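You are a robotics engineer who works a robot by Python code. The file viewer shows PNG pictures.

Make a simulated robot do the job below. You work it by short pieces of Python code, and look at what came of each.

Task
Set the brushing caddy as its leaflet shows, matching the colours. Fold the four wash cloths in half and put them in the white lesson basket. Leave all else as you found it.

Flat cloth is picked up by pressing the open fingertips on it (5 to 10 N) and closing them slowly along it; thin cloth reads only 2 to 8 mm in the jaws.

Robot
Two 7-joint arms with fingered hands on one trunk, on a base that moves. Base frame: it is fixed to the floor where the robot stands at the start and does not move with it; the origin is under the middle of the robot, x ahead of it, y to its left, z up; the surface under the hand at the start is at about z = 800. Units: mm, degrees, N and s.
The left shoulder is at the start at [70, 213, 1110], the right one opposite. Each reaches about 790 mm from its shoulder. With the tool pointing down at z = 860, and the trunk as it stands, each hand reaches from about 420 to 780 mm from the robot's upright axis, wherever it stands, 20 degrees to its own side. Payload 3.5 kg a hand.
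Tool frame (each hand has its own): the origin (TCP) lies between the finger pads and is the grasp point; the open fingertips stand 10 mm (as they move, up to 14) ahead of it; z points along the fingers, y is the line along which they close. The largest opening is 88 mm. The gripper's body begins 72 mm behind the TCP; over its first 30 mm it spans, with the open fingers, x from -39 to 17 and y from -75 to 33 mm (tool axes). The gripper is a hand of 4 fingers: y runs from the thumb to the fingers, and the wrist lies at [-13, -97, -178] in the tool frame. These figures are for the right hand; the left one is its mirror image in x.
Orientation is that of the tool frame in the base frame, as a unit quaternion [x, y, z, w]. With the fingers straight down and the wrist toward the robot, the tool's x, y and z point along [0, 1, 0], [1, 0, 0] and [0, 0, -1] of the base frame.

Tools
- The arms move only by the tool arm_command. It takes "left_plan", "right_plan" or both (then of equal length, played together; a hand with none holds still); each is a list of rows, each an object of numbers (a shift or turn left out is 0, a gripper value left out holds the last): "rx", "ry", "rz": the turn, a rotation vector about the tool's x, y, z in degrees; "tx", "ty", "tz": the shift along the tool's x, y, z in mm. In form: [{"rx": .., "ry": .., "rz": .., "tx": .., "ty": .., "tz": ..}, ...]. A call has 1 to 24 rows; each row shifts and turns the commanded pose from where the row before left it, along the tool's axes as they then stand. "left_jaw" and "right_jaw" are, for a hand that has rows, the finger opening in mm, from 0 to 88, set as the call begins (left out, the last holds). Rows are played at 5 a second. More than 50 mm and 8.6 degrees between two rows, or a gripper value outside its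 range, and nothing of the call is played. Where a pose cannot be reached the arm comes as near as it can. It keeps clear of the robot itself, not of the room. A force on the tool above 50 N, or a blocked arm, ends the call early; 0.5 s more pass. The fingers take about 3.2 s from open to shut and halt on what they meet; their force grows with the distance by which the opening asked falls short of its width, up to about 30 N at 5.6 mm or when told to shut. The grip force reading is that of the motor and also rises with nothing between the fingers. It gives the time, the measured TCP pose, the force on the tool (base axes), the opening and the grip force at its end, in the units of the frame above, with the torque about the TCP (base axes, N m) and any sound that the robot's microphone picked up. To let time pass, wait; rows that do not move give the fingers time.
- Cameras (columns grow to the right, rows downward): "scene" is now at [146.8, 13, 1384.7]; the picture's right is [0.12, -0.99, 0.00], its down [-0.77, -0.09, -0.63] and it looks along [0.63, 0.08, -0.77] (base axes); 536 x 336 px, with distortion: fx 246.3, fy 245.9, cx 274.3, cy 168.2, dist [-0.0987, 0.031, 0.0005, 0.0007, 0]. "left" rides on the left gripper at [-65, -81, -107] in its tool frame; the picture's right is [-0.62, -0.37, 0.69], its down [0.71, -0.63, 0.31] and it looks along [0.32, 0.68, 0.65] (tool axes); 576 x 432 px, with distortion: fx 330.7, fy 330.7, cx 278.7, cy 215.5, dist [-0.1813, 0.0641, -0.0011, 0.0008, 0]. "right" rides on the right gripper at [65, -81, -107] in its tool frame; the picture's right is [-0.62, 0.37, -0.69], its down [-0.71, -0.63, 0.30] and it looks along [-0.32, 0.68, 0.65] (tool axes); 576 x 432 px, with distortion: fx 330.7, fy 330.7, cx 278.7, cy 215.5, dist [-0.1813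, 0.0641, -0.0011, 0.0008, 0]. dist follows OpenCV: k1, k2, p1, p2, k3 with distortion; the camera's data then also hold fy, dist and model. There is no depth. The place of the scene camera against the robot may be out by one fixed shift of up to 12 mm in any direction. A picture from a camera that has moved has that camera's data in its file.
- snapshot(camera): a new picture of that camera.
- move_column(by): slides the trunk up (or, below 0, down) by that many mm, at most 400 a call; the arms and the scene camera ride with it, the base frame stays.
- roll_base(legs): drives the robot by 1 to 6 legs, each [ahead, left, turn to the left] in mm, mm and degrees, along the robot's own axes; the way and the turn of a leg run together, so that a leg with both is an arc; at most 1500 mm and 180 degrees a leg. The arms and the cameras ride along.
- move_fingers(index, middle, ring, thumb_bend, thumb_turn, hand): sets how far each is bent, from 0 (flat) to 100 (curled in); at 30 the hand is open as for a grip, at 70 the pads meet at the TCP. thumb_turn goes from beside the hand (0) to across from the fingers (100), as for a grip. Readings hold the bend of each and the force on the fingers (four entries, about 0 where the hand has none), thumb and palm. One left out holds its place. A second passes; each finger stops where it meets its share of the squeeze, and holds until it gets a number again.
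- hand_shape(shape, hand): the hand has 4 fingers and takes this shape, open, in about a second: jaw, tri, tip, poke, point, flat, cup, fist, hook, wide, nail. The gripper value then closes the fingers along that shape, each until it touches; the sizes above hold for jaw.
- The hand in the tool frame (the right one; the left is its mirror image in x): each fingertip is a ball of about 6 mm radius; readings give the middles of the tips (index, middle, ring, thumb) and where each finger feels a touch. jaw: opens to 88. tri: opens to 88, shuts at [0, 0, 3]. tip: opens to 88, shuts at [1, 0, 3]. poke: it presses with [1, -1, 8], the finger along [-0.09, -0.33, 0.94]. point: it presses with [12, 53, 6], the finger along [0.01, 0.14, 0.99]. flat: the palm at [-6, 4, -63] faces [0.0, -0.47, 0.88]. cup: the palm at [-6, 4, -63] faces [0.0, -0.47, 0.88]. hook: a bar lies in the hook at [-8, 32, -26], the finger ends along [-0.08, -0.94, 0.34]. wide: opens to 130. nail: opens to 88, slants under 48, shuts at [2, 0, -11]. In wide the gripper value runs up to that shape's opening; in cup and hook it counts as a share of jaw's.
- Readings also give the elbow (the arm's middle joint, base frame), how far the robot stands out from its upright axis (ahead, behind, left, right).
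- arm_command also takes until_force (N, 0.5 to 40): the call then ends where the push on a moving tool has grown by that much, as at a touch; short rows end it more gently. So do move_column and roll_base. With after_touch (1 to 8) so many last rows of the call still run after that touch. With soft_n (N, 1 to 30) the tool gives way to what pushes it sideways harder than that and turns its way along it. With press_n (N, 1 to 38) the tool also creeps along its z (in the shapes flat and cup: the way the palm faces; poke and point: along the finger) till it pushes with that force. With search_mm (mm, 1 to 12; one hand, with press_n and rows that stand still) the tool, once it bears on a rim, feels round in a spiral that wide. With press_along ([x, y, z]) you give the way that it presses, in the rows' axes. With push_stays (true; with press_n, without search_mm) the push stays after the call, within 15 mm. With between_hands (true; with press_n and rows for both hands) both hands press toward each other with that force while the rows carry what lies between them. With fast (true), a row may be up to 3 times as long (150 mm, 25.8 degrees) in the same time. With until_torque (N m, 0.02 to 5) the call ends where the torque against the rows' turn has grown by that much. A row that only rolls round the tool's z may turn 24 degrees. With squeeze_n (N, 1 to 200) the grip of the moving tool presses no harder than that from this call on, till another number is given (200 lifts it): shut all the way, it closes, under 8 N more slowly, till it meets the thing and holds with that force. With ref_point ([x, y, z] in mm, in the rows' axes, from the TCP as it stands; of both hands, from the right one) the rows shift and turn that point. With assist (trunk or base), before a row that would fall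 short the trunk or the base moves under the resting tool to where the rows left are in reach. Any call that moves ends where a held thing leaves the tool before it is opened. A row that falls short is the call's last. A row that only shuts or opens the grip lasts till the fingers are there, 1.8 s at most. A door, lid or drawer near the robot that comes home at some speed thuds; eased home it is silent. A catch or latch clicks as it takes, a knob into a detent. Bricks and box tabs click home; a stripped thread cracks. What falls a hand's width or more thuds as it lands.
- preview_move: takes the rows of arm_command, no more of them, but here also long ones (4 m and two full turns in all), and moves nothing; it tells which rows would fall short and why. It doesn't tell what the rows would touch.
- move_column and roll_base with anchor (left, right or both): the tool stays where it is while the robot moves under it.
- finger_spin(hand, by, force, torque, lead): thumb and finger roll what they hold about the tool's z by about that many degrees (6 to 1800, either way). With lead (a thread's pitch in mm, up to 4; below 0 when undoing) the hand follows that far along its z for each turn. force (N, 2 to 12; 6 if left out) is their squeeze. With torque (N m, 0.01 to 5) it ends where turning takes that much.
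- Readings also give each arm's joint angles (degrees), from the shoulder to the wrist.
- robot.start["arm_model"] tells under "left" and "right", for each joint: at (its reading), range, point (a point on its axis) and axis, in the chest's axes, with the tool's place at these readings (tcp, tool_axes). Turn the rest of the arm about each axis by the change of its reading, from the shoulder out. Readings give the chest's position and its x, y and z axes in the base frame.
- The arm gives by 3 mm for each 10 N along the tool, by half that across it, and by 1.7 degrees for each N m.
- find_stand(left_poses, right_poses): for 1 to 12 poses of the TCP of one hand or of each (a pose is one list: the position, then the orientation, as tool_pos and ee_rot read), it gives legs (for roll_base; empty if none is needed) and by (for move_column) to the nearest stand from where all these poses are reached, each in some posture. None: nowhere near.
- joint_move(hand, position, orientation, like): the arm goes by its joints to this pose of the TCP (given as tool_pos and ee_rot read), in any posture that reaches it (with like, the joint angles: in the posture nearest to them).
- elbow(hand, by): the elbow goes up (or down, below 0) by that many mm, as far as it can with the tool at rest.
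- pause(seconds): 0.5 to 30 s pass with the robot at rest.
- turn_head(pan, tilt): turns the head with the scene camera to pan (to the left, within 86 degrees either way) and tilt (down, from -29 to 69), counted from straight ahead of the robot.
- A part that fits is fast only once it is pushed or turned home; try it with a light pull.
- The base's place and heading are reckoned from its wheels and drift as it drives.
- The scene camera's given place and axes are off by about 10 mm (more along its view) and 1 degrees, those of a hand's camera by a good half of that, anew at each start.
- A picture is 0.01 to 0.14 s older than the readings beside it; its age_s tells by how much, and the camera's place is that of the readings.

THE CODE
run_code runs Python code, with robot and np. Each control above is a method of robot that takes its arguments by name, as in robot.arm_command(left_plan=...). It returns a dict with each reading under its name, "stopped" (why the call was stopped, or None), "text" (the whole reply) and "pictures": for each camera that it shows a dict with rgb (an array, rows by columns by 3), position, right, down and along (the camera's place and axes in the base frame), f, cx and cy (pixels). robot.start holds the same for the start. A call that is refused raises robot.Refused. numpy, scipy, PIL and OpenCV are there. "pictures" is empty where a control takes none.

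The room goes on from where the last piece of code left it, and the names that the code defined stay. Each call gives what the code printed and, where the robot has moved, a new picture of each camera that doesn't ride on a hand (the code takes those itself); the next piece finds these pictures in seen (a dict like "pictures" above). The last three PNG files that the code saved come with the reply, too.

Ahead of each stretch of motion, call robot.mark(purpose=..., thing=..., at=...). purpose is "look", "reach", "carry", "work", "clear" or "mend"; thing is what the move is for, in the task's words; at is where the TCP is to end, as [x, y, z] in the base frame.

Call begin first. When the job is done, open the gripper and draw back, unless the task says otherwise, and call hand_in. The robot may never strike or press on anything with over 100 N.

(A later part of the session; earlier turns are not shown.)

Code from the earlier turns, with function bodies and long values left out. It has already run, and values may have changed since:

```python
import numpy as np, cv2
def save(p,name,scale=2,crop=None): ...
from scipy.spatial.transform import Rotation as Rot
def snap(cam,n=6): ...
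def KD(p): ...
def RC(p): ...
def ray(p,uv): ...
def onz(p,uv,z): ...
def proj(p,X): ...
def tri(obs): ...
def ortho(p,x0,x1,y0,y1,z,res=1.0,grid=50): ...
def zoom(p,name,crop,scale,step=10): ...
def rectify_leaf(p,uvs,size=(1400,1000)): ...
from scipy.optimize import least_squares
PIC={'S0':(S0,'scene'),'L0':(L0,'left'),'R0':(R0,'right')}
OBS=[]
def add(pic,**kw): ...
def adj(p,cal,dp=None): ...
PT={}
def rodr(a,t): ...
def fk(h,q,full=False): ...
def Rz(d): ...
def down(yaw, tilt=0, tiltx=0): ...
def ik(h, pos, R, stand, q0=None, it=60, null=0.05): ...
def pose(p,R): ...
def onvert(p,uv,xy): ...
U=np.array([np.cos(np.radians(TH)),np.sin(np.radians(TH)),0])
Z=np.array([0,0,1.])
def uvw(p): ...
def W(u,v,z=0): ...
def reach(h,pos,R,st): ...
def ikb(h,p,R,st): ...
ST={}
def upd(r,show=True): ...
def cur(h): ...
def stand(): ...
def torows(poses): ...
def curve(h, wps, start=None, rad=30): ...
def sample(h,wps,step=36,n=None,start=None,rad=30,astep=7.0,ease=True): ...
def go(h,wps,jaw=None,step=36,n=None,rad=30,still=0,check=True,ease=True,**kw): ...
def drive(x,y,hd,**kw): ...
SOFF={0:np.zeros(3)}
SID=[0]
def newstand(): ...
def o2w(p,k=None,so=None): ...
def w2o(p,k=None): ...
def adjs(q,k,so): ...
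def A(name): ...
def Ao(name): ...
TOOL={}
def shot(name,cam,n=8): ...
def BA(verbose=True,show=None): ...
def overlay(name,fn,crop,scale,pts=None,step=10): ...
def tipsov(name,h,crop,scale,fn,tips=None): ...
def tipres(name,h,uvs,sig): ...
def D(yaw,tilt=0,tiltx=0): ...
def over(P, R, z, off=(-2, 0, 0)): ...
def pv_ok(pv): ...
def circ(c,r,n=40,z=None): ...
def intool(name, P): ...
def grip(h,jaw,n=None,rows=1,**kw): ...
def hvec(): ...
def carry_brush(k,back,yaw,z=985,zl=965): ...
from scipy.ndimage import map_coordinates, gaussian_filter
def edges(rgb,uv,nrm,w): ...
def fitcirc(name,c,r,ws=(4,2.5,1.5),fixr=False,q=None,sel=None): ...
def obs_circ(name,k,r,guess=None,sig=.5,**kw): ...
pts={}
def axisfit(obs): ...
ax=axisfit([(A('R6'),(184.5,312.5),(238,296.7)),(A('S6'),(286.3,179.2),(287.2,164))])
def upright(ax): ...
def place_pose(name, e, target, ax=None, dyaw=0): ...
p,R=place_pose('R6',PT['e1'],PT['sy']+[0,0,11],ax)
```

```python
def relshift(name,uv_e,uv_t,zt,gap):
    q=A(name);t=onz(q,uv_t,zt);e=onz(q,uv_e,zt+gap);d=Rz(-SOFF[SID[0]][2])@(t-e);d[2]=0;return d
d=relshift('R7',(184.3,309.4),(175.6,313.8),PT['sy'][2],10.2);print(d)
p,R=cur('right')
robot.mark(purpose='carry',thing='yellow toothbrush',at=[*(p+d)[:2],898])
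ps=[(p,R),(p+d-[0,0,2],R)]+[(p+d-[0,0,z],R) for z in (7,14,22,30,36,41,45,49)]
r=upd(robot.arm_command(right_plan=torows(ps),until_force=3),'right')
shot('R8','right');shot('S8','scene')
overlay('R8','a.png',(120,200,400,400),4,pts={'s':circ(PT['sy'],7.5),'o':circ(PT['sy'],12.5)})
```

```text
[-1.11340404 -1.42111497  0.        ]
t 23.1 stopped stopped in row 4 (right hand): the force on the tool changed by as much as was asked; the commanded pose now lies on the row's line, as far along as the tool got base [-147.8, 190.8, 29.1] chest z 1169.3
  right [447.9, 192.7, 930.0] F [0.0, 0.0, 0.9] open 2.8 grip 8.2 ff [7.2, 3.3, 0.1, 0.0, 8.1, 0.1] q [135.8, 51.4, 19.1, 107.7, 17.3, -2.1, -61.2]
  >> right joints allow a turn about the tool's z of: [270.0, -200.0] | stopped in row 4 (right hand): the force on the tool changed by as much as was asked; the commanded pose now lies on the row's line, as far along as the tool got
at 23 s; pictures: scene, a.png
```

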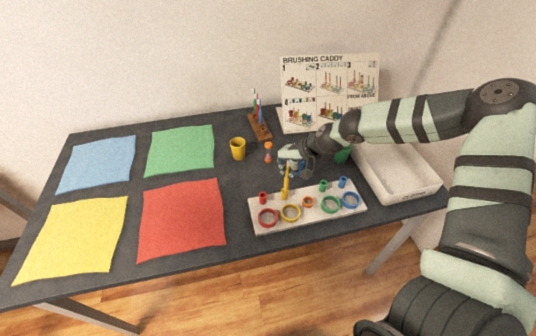

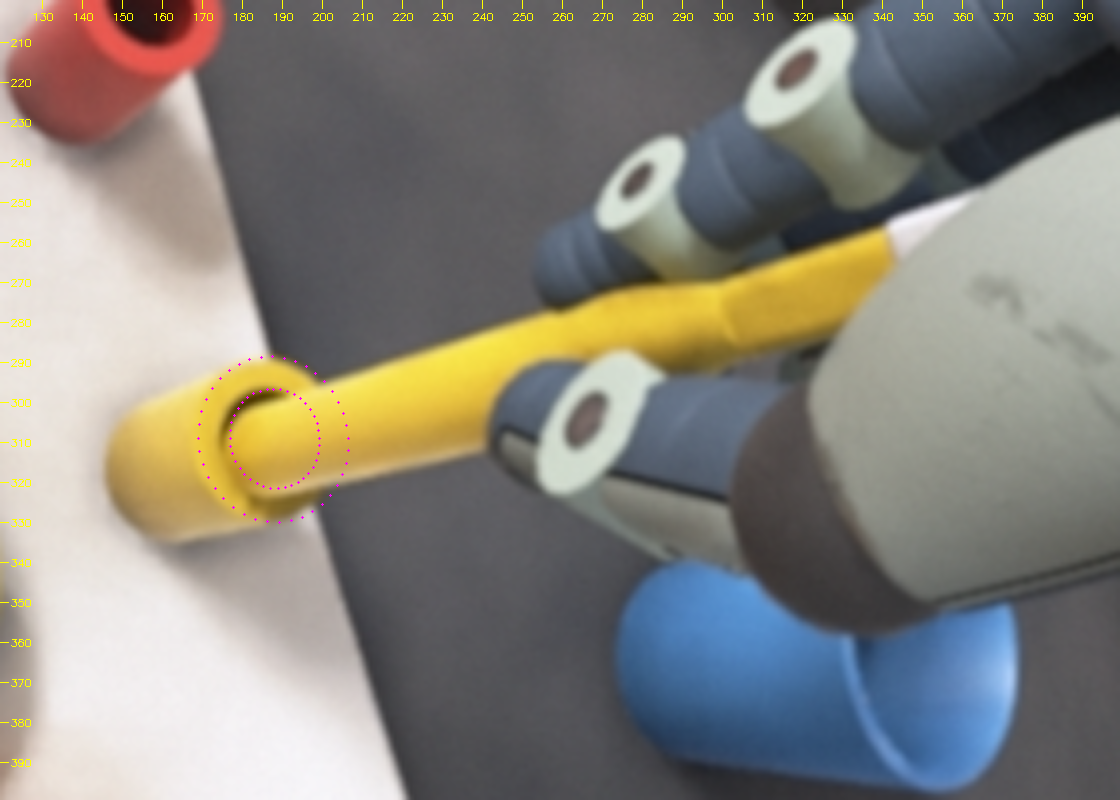

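```python
q=A('R8');zt=PT['sy'][2]
def outer_sel(uv): return np.ones(len(uv))
c,r_,e=fitcirc('R8',onz(q,(186,309.3),zt),12.1,ws=(2,1.5),fixr=True,sel=lambda uv:((uv[:,1]<300)&(uv[:,0]<197))|((uv[:,1]>322)&(uv[:,0]>188)&(uv[:,0]<196))|(uv[:,0]<172));print(c,proj(q,c),e)
c2,r2,e=fitcirc('R8',onz(q,(186,311.7),zt),6.7,ws=(2,1.5),sel=lambda uv:uv[:,0]<187);print(c2,r2,proj(q,c2),e)
overlay('R8','a.png',(155,280,225,345),14,pts={'s':circ(c,7.45),'o':circ(c,12.1),'b':circ(c2,r2)})
zoom(PIC['R8'][0],'b.png',(155,280,225,345),14)
print(c-c2,ST['right_fingertips'],ST['right_touch'])
```

```text
[445.3064147  192.03155465 849.73816148] [[186.65689882 309.18680978]] 0.1107346133619439
[445.26518631 190.3862572  849.73816148] 7.0285652363377595 [[186.70268459 311.93015394]] 0.07820203156429269
[0.04122839 1.64529746 0.        ] [[5.1, 4.8, 4.1], [-9.9, 5.3, 2.1], [-23.0, -1.9, 1.5], [-0.2, -12.7, 2.1]] [[3.2, 2.2, 4.4], [-6.2, 2.3, 2.0], None, [-1.3, -8.7, 3.4]]
at 23 s; pictures: a.png, b.png
```

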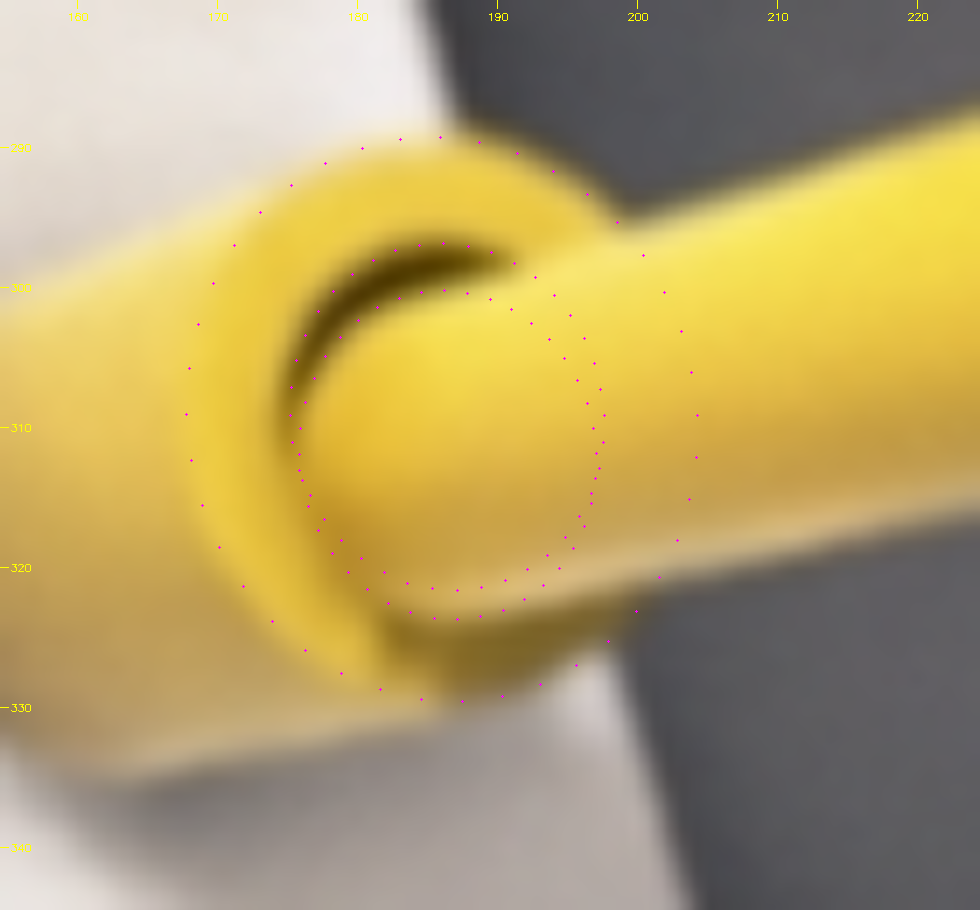

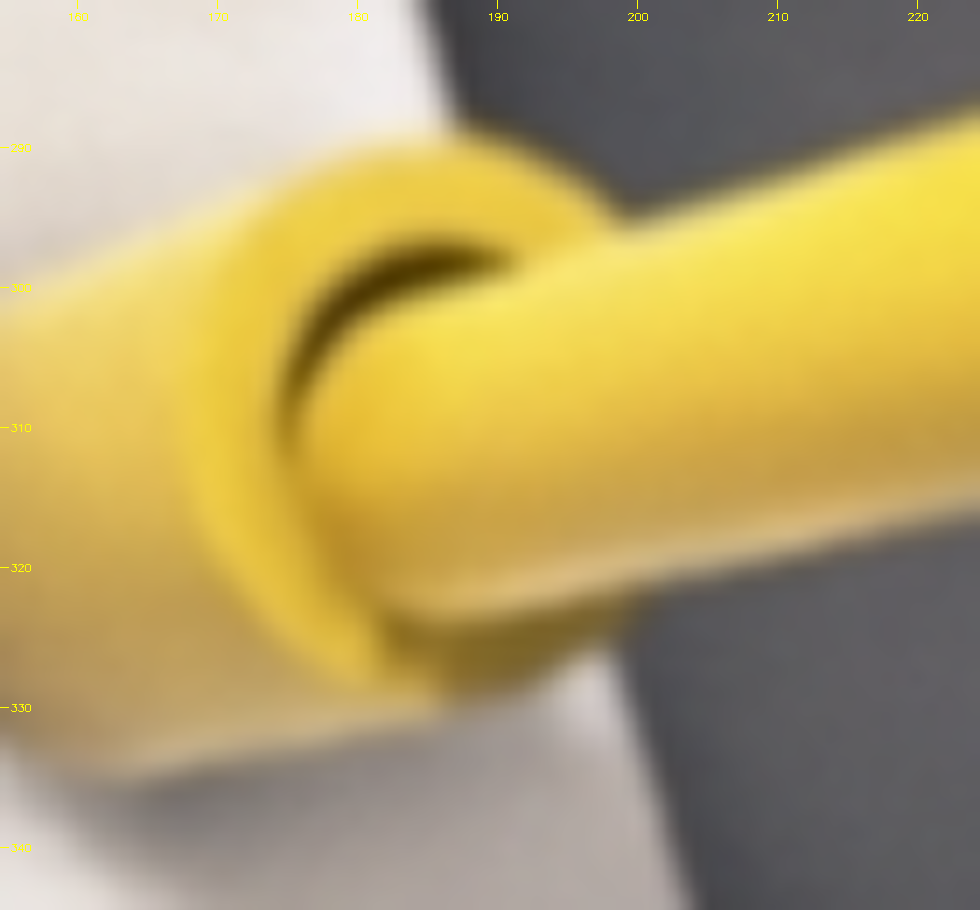

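```python
p,R=cur('right');d=np.array([0.1,1.6,0])
ps=[(p,R),(p+d*.7+[0,0,1],R),(p+d+[0,0,0.3],R)]+[(p+d-[0,0,z],R) for z in (2,5,10,17,24,30,34,38,41)]
r=upd(robot.arm_command(right_plan=torows(ps),until_force=3),'right')
shot('R9','right')
zoom(PIC['R9'][0],'b.png',(140,230,320,360),7)
```

```text
t 26.2 stopped stopped in row 11 (right hand): the force on the tool changed by as much as was asked; the commanded pose now lies on the row's line, as far along as the tool got base [-147.8, 190.8, 29.1] chest z 1169.3
  right [447.5, 194.5, 894.3] F [0.0, 0.0, 0.8] open 2.0 grip 8.3 ff [7.0, 2.4, 0.1, 0.0, 9.0, 0.1] q [128.9, 50.5, 19.3, 106.1, 12.5, 1.1, -62.6]
  >> right joints allow a turn about the tool's z of: [150.0, -200.0] | stopped in row 11 (right hand): the force on the tool changed by as much as was asked; the commanded pose now lies on the row's line, as far along as the tool got
at 26 s; pictures: scene, b.png
```

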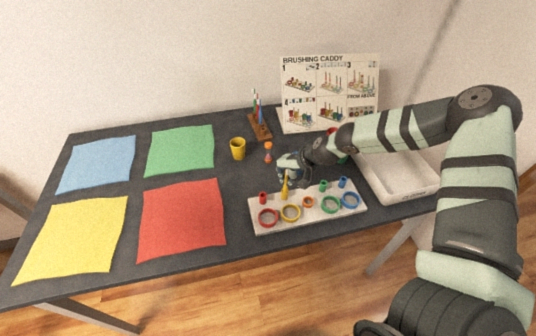

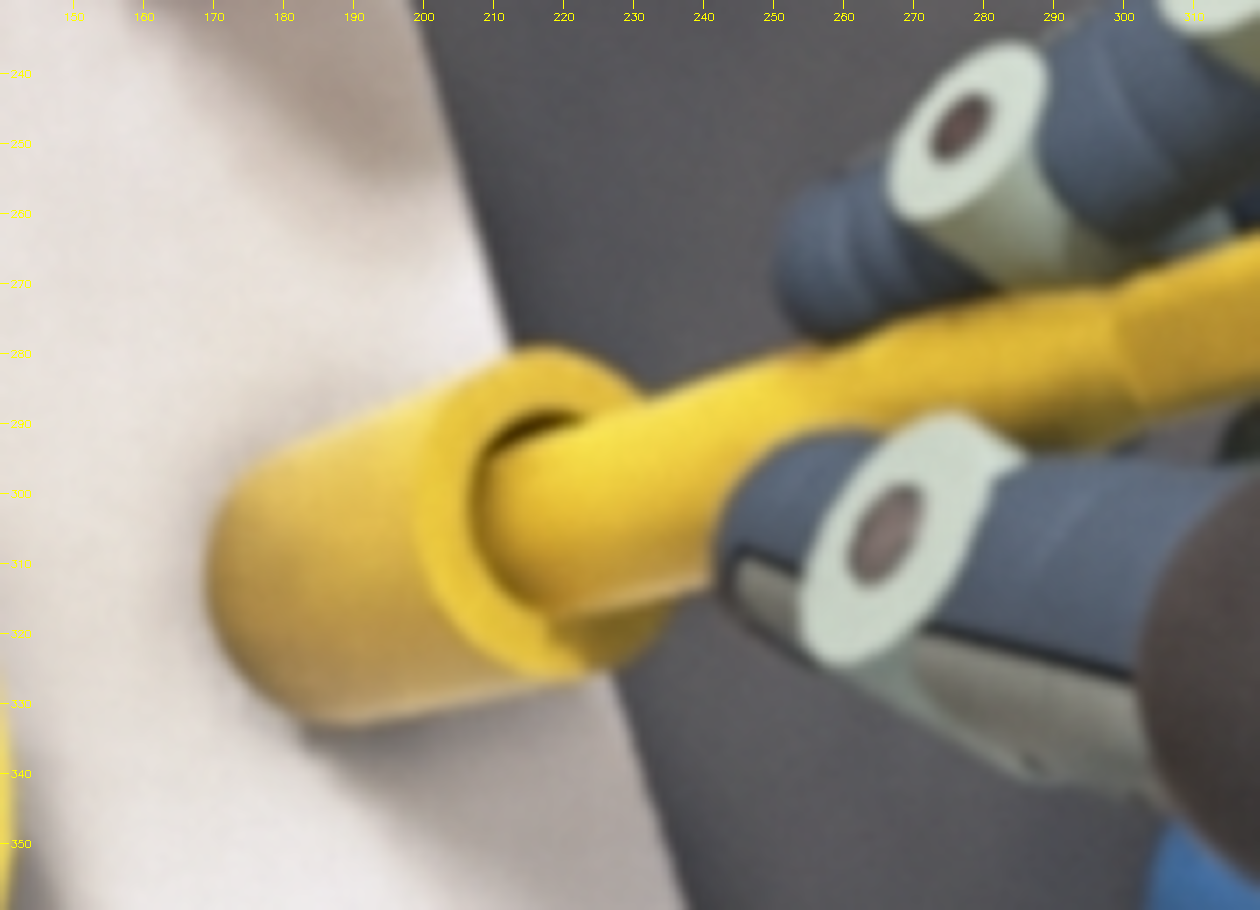

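```python
NM={'y':'yellow','b':'blue','r':'red','g':'green'}
def release_and_next(done,nxt,fwd,yaw):
    p,R=cur('right')
    robot.mark(purpose='clear',thing=NM[done]+' toothbrush',at=[*p[:2],985])
    grip('right',35)
    R2_=D(yaw);fin=over(PT['b'+nxt],R2_,982)
    robot.mark(purpose='reach',thing=NM[nxt]+' toothbrush',at=[*fin[:2],891])
    go('right',[([*p[:2],992],R),(fin-fwd*hvec(),R2_)],rad=22,step=34)
    upd(robot.roll_base(legs=[[fwd,0,0]]),'right');newstand()
release_and_next('y','b',215,-33)
shot('R10','right');shot('S10','scene')
overlay('R10','a.png',(40,100,300,432),4,pts={k:PT[k] for k in ['bb','br','bg','rFL','rFR','lBL']})
overlay('S10','b.png',(200,100,440,320),5,step=20)
```

```text
t 27.8 stopped None base [-147.8, 190.8, 29.1] chest z 1169.3
  right [447.5, 194.4, 894.0] F [0.1, 0.1, 0.0] open 35.0 grip 0.0 ff [0.0, 0.0, 0.0, 0.0, 0.0, 0.0] q [128.9, 50.5, 19.3, 106.1, 12.5, 1.1, -62.6]
  >> right joints allow a turn about the tool's z of: [150.0, -200.0]
  tips [[4.8, 23.3, 3.1], [-9.6, 22.8, 2.8], [-22.3, 23.8, -0.7], [0.1, -26.2, 2.7]]
t 31.7 stopped None base [-147.9, 190.8, 29.1] chest z 1169.9
  right [619.1, 183.8, 982.2] F [0.1, 0.1, 0.2] open 34.3 grip 0.1 ff [0.1, 0.0, 0.1, 0.0, 0.0, 0.1] q [109.2, 10.9, 22.8, 40.1, 60.9, -22.4, 5.6]
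  >> right joints allow a turn about the tool's z of: [0.0, -110.0]
  rows 16 miss [1.3 0.7 0.2] 0.47
t 34.3 stopped None base [46.0, 296.5, 29.2] chest z 1169.8
  right [807.8, 290.8, 982.0] F [0.0, -0.1, 0.1] open 34.3 grip 0.0 ff [0.0, 0.1, 0.0, 0.0, 0.0, 0.0] q [109.3, 10.9, 22.8, 40.2, 60.8, -22.3, 5.6]
at 34 s; pictures: scene, a.png, b.png
```

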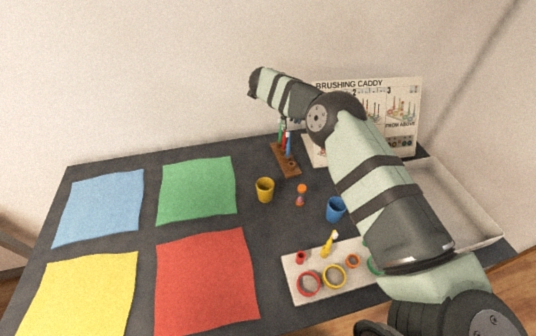

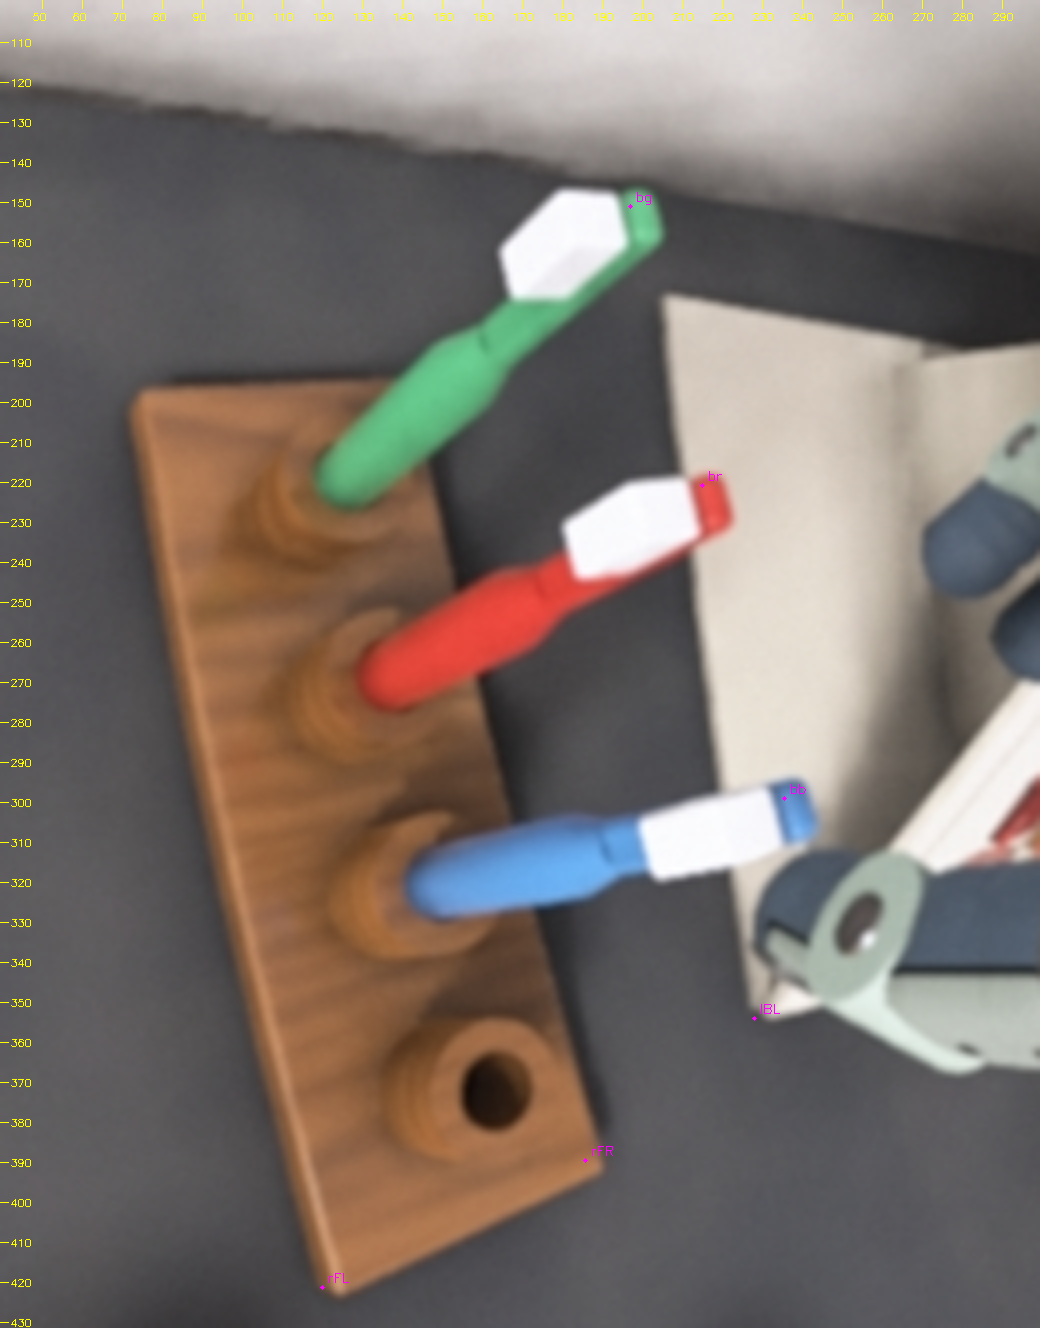

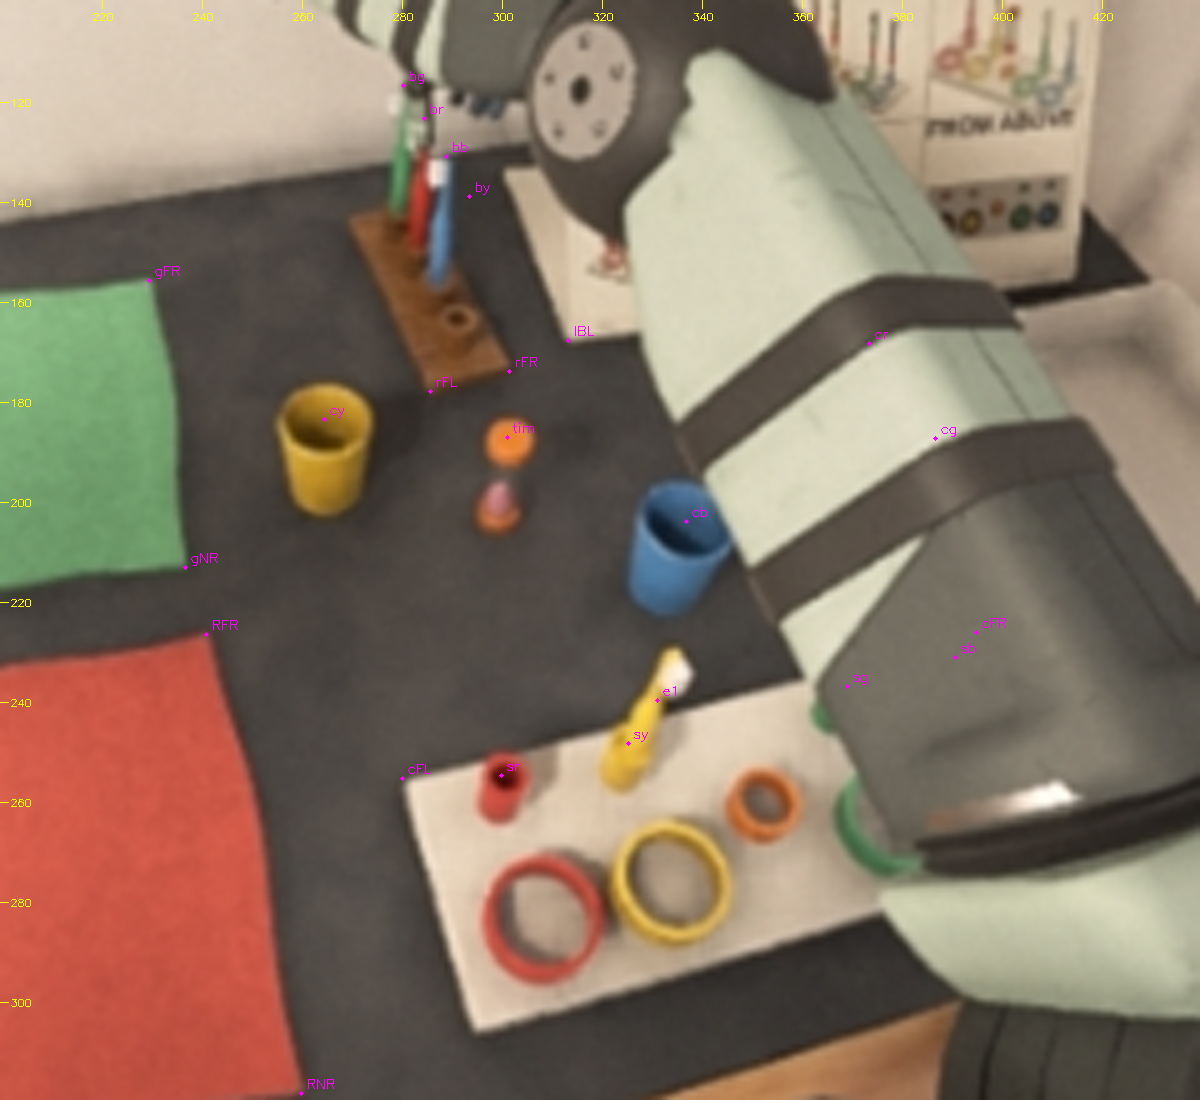

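```python
def grab_brush(name,uv,yaw):
    P=onz(A(name),uv,948);g=intool(name,[*P[:2],890]);print('in tool',g.round(1))
    p,R=cur('right');tgt=p+R@np.array([g[0]+2.3,g[1]+1.8,0]);tgt[2]=891
    go('right',[([*tgt[:2],958],D(yaw)),(tgt,None)],step=22)
    return grip('right',0,10)
r=grab_brush('R10',(238.5,302),-33);print(r['right_touch'])
shot('R11','right');zoom(PIC['R11'][0],'a.png',(120,100,420,400),3,20)
```

```text
in tool [-8.3  0.8 92. ]
t 35.9 stopped None base [46.0, 296.5, 29.2] chest z 1169.8
  right [805.8, 284.1, 891.4] F [0.1, -0.3, 0.2] open 34.3 grip 0.1 ff [0.0, 0.0, 0.0, 0.0, 0.0, 0.0] q [99.9, 12.6, 24.2, 41.2, 54.6, -14.7, 11.7]
  >> right joints allow a turn about the tool's z of: [10.0, -100.0]
  rows 6 miss [-0.9 -0.3  0.4] 0.27
t 37.8 stopped None base [46.0, 296.5, 29.2] chest z 1169.8
  right [806.7, 284.6, 890.4] F [0.1, 0.0, 0.0] open 2.6 grip 6.5 ff [7.0, 3.4, 0.0, 0.1, 8.3, 0.0] q [99.6, 12.4, 24.1, 40.6, 54.5, -15.0, 11.6]
  >> right joints allow a turn about the tool's z of: [10.0, -100.0]
  tips [[5.1, 7.8, 3.8], [-9.2, 6.4, 3.0], [-23.3, 0.1, 0.2], [0.3, -10.3, 2.5]]
[[2.9, 5.4, 4.1], [-6.3, 4.6, 2.7], None, [-0.4, -5.8, 3.1]]
at 38 s; pictures: scene, a.png
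```

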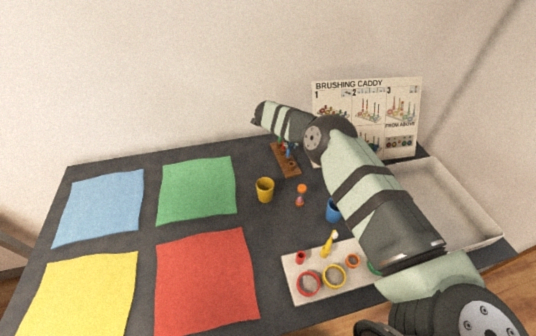

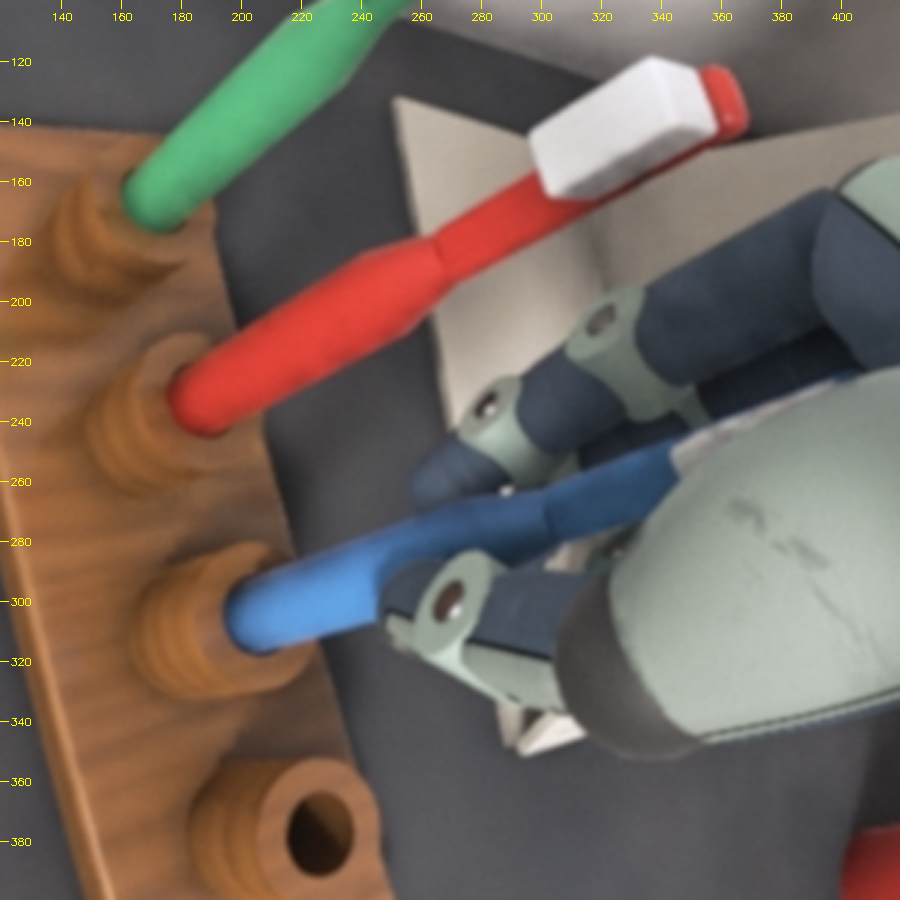

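```python
print('leaflet top left',uvw(tri([(A('S0'),(239.7,39.5)),(A('R3'),(428,2))])[0]).round())
def carry_brush(k,back,yaw,z=985,via=None):
    p,R=cur('right');R2_=D(yaw);fin=over(PT[k],R2_,z,off=(-3,-1.5,0))
    robot.mark(purpose='carry',thing=NM[k[1]]+' toothbrush',at=[*fin[:2],894])
    end=fin+back*hvec();wp=[([*p[:2],z],R)]
    if via is not None:
        m=(np.r_[p[:2],z]+end)/2+via;wp.append((m,R@Rot.from_rotvec(Rot.from_matrix(R.T@R2_).as_rotvec()/2).as_matrix()))
    go('right',wp+[(end,R2_)],rad=[25,60],step=34)
    upd(robot.roll_base(legs=[[-back,0,0]]),'right');newstand()
carry_brush('sb',235,48,via=-25*U)
shot('R12','right');shot('S12','scene')
overlay('R12','a.png',(60,100,340,400),4,pts={k:PT[k] for k in ['sb','sg','sy','sr','cFR']});overlay('S12','b.png',(240,120,390,250),8)
```

```text
leaflet top left [ 954.  -29. 1063.]
t 41.6 stopped None base [46.0, 296.5, 29.2] chest z 1170.1
  right [704.3, 115.0, 985.2] F [0.4, -0.2, -0.1] open 3.4 grip 7.2 ff [6.3, 1.4, 0.1, 0.0, 7.3, 0.1] q [161.8, 63.1, -4.5, 90.5, 23.9, -25.2, -80.7]
  >> right joints allow a turn about the tool's z of: [150.0, -100.0]
  rows 16 miss [-0.7 -1.   0.2] 0.23
t 43.9 stopped None base [-162.5, 177.8, 29.4] chest z 1170.1
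  right [500.3, 1.9, 985.3] F [-0.2, -0.4, -0.4] open 2.0 grip 10.0 ff [7.3, 1.4, 0.1, 0.0, 8.2, 0.0] q [161.6, 63.1, -4.4, 90.4, 23.9, -25.2, -80.6]
at 44 s; pictures: scene, a.png, b.png
```

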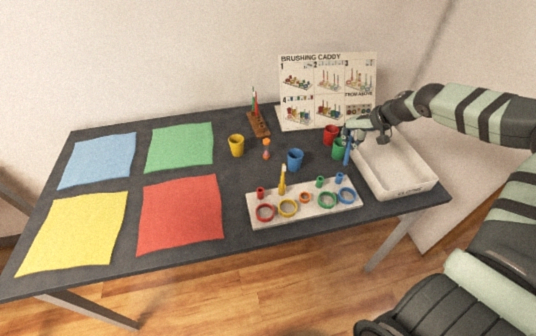

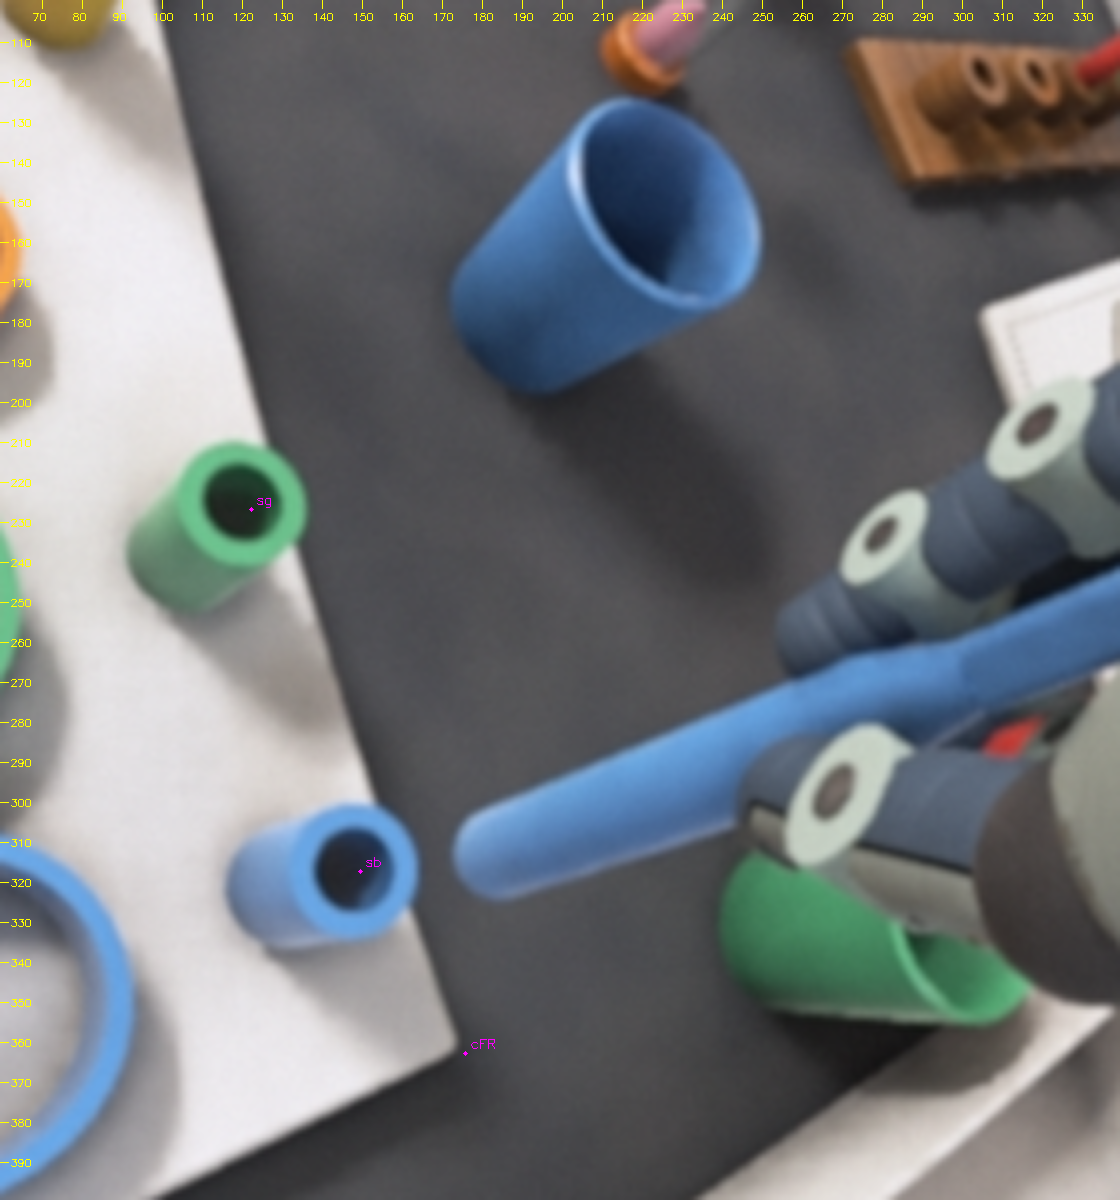

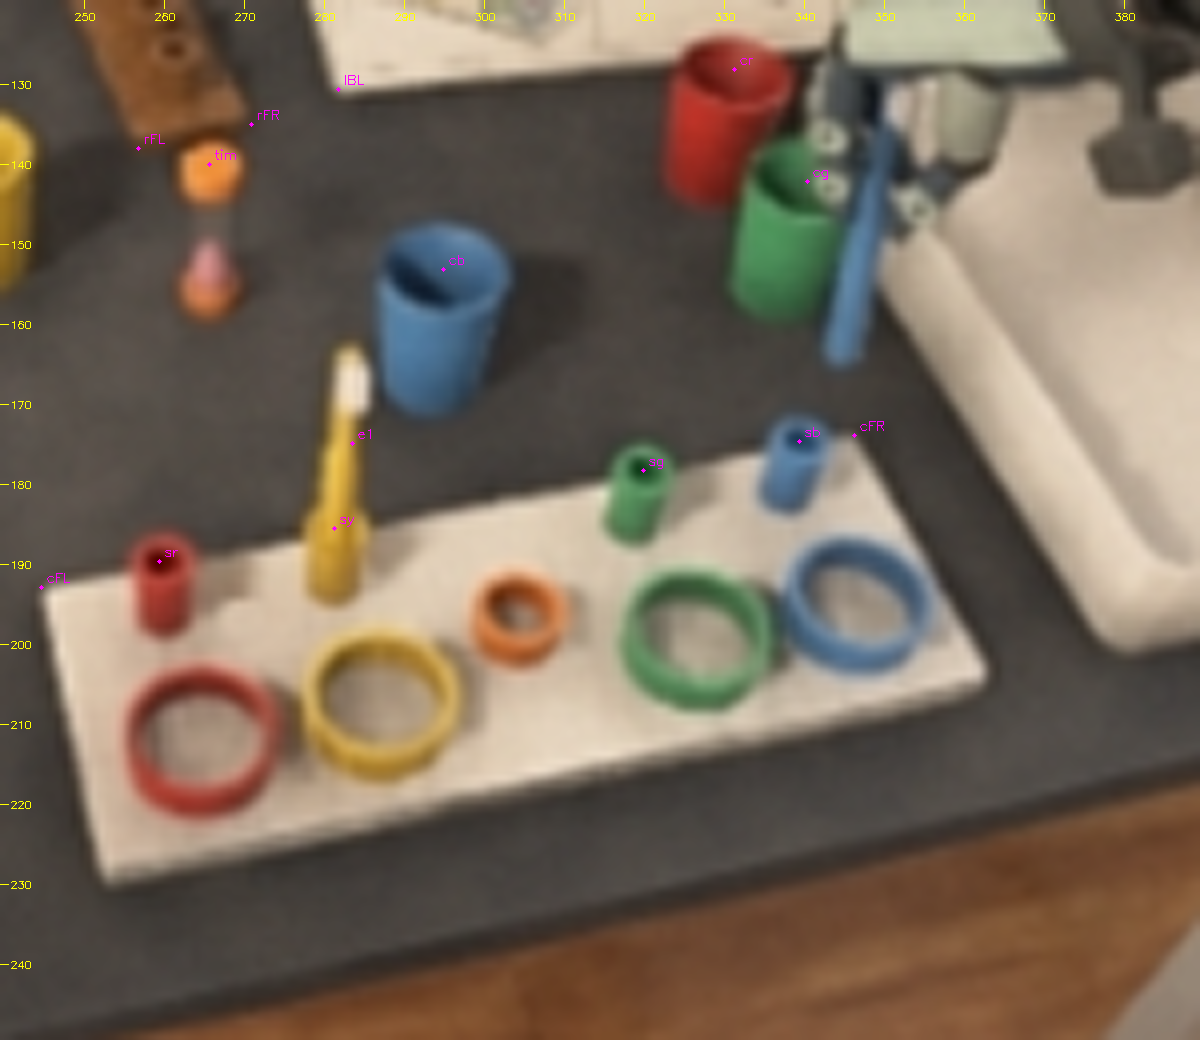

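```python
ZS=849.7;LEN=80.8
def fit_end(name,guess,L=None,r=6.9):
    q=A(name);z=TOOL[name][0][2]-(L or LEN);c=onz(q,guess,z)
    up=proj(q,c+[0,0,10])[0]-proj(q,c)[0];up/=np.linalg.norm(up);c0=proj(q,c)[0]
    c2,r2,e=fitcirc(name,c,r,ws=(3,2,1.5),fixr=True,sel=lambda uv:((uv-uv.mean(0))@up)<1.0)
    print('end',proj(q,c2).round(1),round(e,2),'tool',intool(name,c2).round(1));return c2
def grip_pt():
    t=np.array(ST['right_fingertips'])[[0,1,3],:2]
    Am=2*(t[1:]-t[0]);b=(t[1:]**2).sum(1)-(t[0]**2).sum();c=np.linalg.solve(Am,b);return np.r_[c,3]
def hover_brush(name,k,g_end,g_sock,gap=3):
    e=fit_end(name,g_end);s,r_,er=fitcirc(name,onz(A(name),g_sock,ZS),7.45);print('sock',s.round(1),round(r_,2),round(er,2),PT[k].round(1))
    p,R=TOOL[name];gp=grip_pt();ax=R@(gp-intool(name,e));ax/=np.linalg.norm(ax);print('grip',gp.round(1),'axis',ax.round(3))
    return e,s,ax
e,s,ax=hover_brush('R12','sb',(183,313),(147.3,316.3))
print(axisfit([(A('R12'),proj(A('R12'),e)[0],(238,294.5)),(A('S12'),(344.2,163),(348.2,143))]))
p,R=place_pose('R12',e,s+[0,0,3.5],ax)
go('right',[(p,R)],step=20)
shot('R13','right')
def check_hover(name,s,e_guess,ro=12.1,fn='a.png'):
    q=A(name);e=fit_end(name,e_guess);ue=proj(q,e)[0]
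    up=proj(q,e+[0,0,10])[0]-ue;up/=np.linalg.norm(up);side=np.array([-up[1],up[0]])
    sel=lambda uv:(np.abs((uv-ue)@side)>15)&((uv-uv.mean(0))@up>-3)
    sel_in=lambda uv:(np.linalg.norm(uv-ue,axis=1)>12.5)&((uv-uv.mean(0))@up<0)
    x=np.array(s[:2],float);rgb=PIC[name][0]['rgb']
    for w in (3,2,1.5):
        T=[]
        for rr,sl in((ro,sel),(7.45,sel_in)):
            uv=proj(q,circ([*x,ZS],rr,60));t=np.roll(uv,-1,0)-np.roll(uv,1,0);n=np.stack([t[:,1],-t[:,0]],1);n/=np.linalg.norm(n,axis=1)[:,None]
            d,g=edges(rgb,uv,n,w);T.append((rr,uv+d[:,None]*n,n,np.minimum(g/(np.percentile(g,70)+1e-6),1)*sl(uv)))
        f=lambda y:np.concatenate([((proj(q,circ([*y,ZS],rr,60))-tg)*n).sum(1)*wt for rr,tg,n,wt in T]+[(y-s[:2])*.2])
        x=least_squares(f,x,loss='cauchy',f_scale=.5).x
    s2=np.r_[x,ZS];d=s2-e;print('socket - end',d.round(2))
    u=ue.astype(int);overlay(name,fn,(u[0]-45,u[1]-35,u[0]+35,u[1]+35),12,pts={'s':circ(s2,7.45),'o':circ(s2,ro),'b':circ(e,6.9)})
    return Rz(-SOFF[SID[0]][2])@d
d=check_hover('R13',s,(183,313))
```

```text
end [[183.6 313. ]] 0.05 tool [-3.7 -4.2 80.8]
sock [498.6  -0.8 849.7] 7.48 0.06 [499.7  -1.2 849.8]
grip [-1.2  0.3  3. ] axis [0.019 0.064 0.998]
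[0.06755679 0.0718237  0.99512684]
t 45.7 stopped None base [-162.5, 177.9, 29.4] chest z 1170.1
  right [498.7, -0.6, 934.0] F [0.1, -0.1, 0.0] open 2.1 grip 10.0 ff [8.5, 1.8, 0.0, 0.0, 9.2, 0.1] q [156.9, 69.7, -5.1, 90.1, 17.1, -21.7, -83.9]
  >> right joints allow a turn about the tool's z of: [160.0, -110.0]
  rows 4 miss [-0.2  0.4 -0.2] 0.22
end [[184.1 314. ]] 0.08 tool [-4.2 -4.4 80.6]
socket - end [-0.05  0.74 -3.5 ]
at 46 s; pictures: scene, a.png
```

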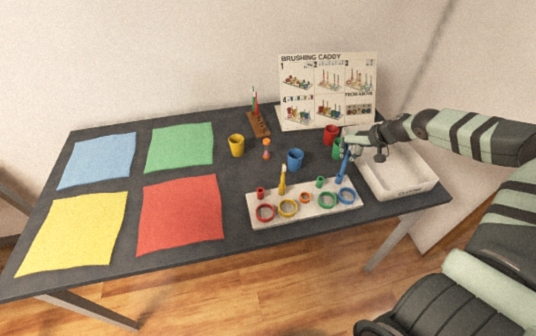

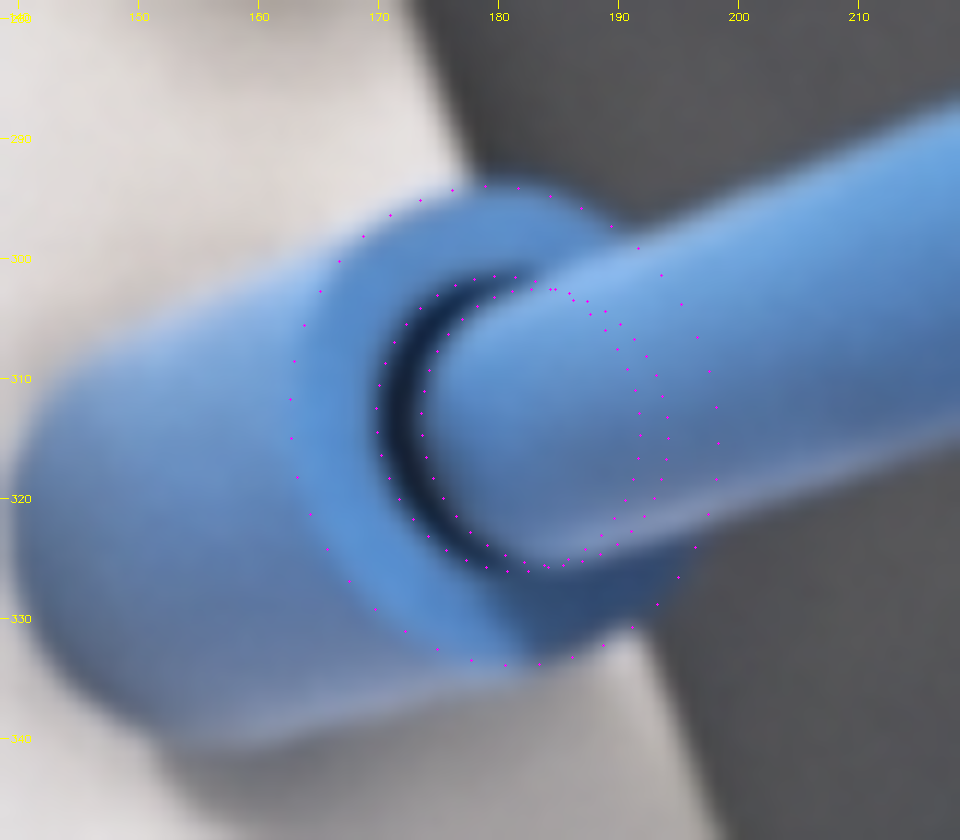

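```python
def insert(d,zs=(1.5,4,7,12,19,26,32,37,41,44)):
    p,R=cur('right');d=np.r_[d[:2],0]
    ps=[(p,R)]+[(p+d-[0,0,z],R) for z in zs]
    return upd(robot.arm_command(right_plan=torows(ps),until_force=3),'right')
r=insert(d*0.8)
shot('R14','right');zoom(PIC['R14'][0],'b.png',(140,230,320,360),7)
```

```text
t 48.7 stopped stopped in row 10 (right hand): the force on the tool changed by as much as was asked; the commanded pose now lies on the row's line, as far along as the tool got base [-162.5, 177.9, 29.4] chest z 1170.1
  right [498.7, 0.3, 894.3] F [-0.2, 0.4, 0.5] open 2.4 grip 10.3 ff [10.5, 3.1, 0.0, 0.0, 10.0, 0.0] q [145.5, 70.8, -0.3, 88.2, 11.2, -19.6, -84.2]
  >> right joints allow a turn about the tool's z of: [150.0, -90.0] | stopped in row 10 (right hand): the force on the tool changed by as much as was asked; the commanded pose now lies on the row's line, as far along as the tool got
at 49 s; pictures: scene, b.png
```

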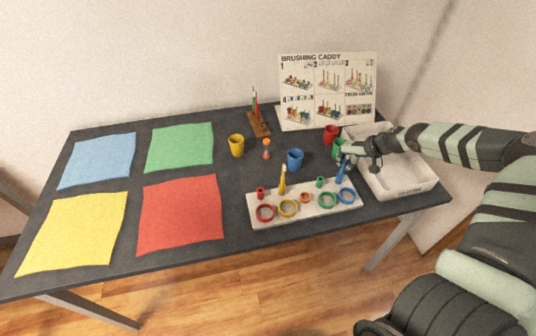

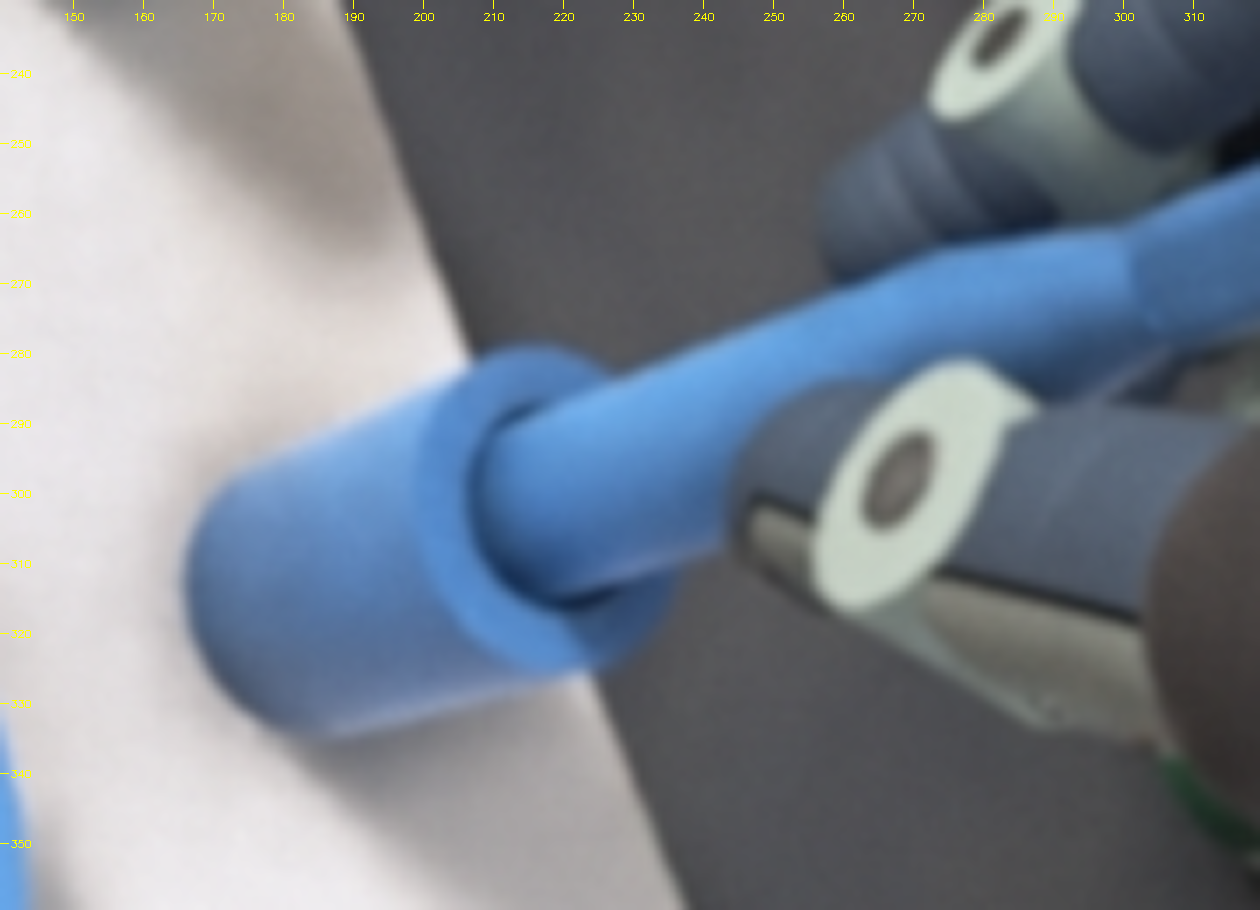

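```python
release_and_next('b','r',252,-30)
print(uvw(ST['robot x, y, heading'][:2]))
shot('R15','right')
overlay('R15','a.png',(40,100,300,432),4,pts={k:PT[k] for k in ['br','bg','rFL','rFR','lBL']})
```

```text
t 50.5 stopped None base [-162.5, 177.9, 29.4] chest z 1170.1
  right [498.7, 0.2, 894.2] F [-0.1, 0.4, 0.0] open 34.0 grip 0.1 ff [0.0, 0.0, 0.1, 0.1, 0.0, 0.0] q [145.5, 70.8, -0.4, 88.2, 11.2, -19.6, -84.2]
  >> right joints allow a turn about the tool's z of: [150.0, -90.0]
  tips [[4.7, 23.9, 2.4], [-10.2, 23.8, 2.8], [-23.0, 24.2, 0.2], [-0.3, -24.5, 2.6]]
t 54.6 stopped None base [-162.5, 177.9, 29.4] chest z 1169.3
  right [625.9, 177.2, 981.3] F [0.0, -0.2, -0.3] open 34.3 grip 0.0 ff [0.0, 0.1, 0.0, 0.0, 0.0, 0.0] q [100.5, 7.1, 15.1, 21.1, 57.3, -33.9, -0.2]
  >> right joints allow a turn about the tool's z of: [0.0, 0.0]
  rows 15 miss [ 0.8 -0.4 -0.7] 0.11
t 57.2 stopped None base [58.5, 305.2, 29.6] chest z 1169.1
  right [847.4, 303.2, 980.5] F [0.3, 0.3, -0.2] open 34.3 grip 0.1 ff [0.0, 0.1, 0.1, 0.1, 0.0, 0.0] q [100.3, 6.9, 14.2, 20.8, 56.9, -34.8, 0.1]
[135.00992911 279.89571101   0.        ]
at 57 s; pictures: scene, a.png
```

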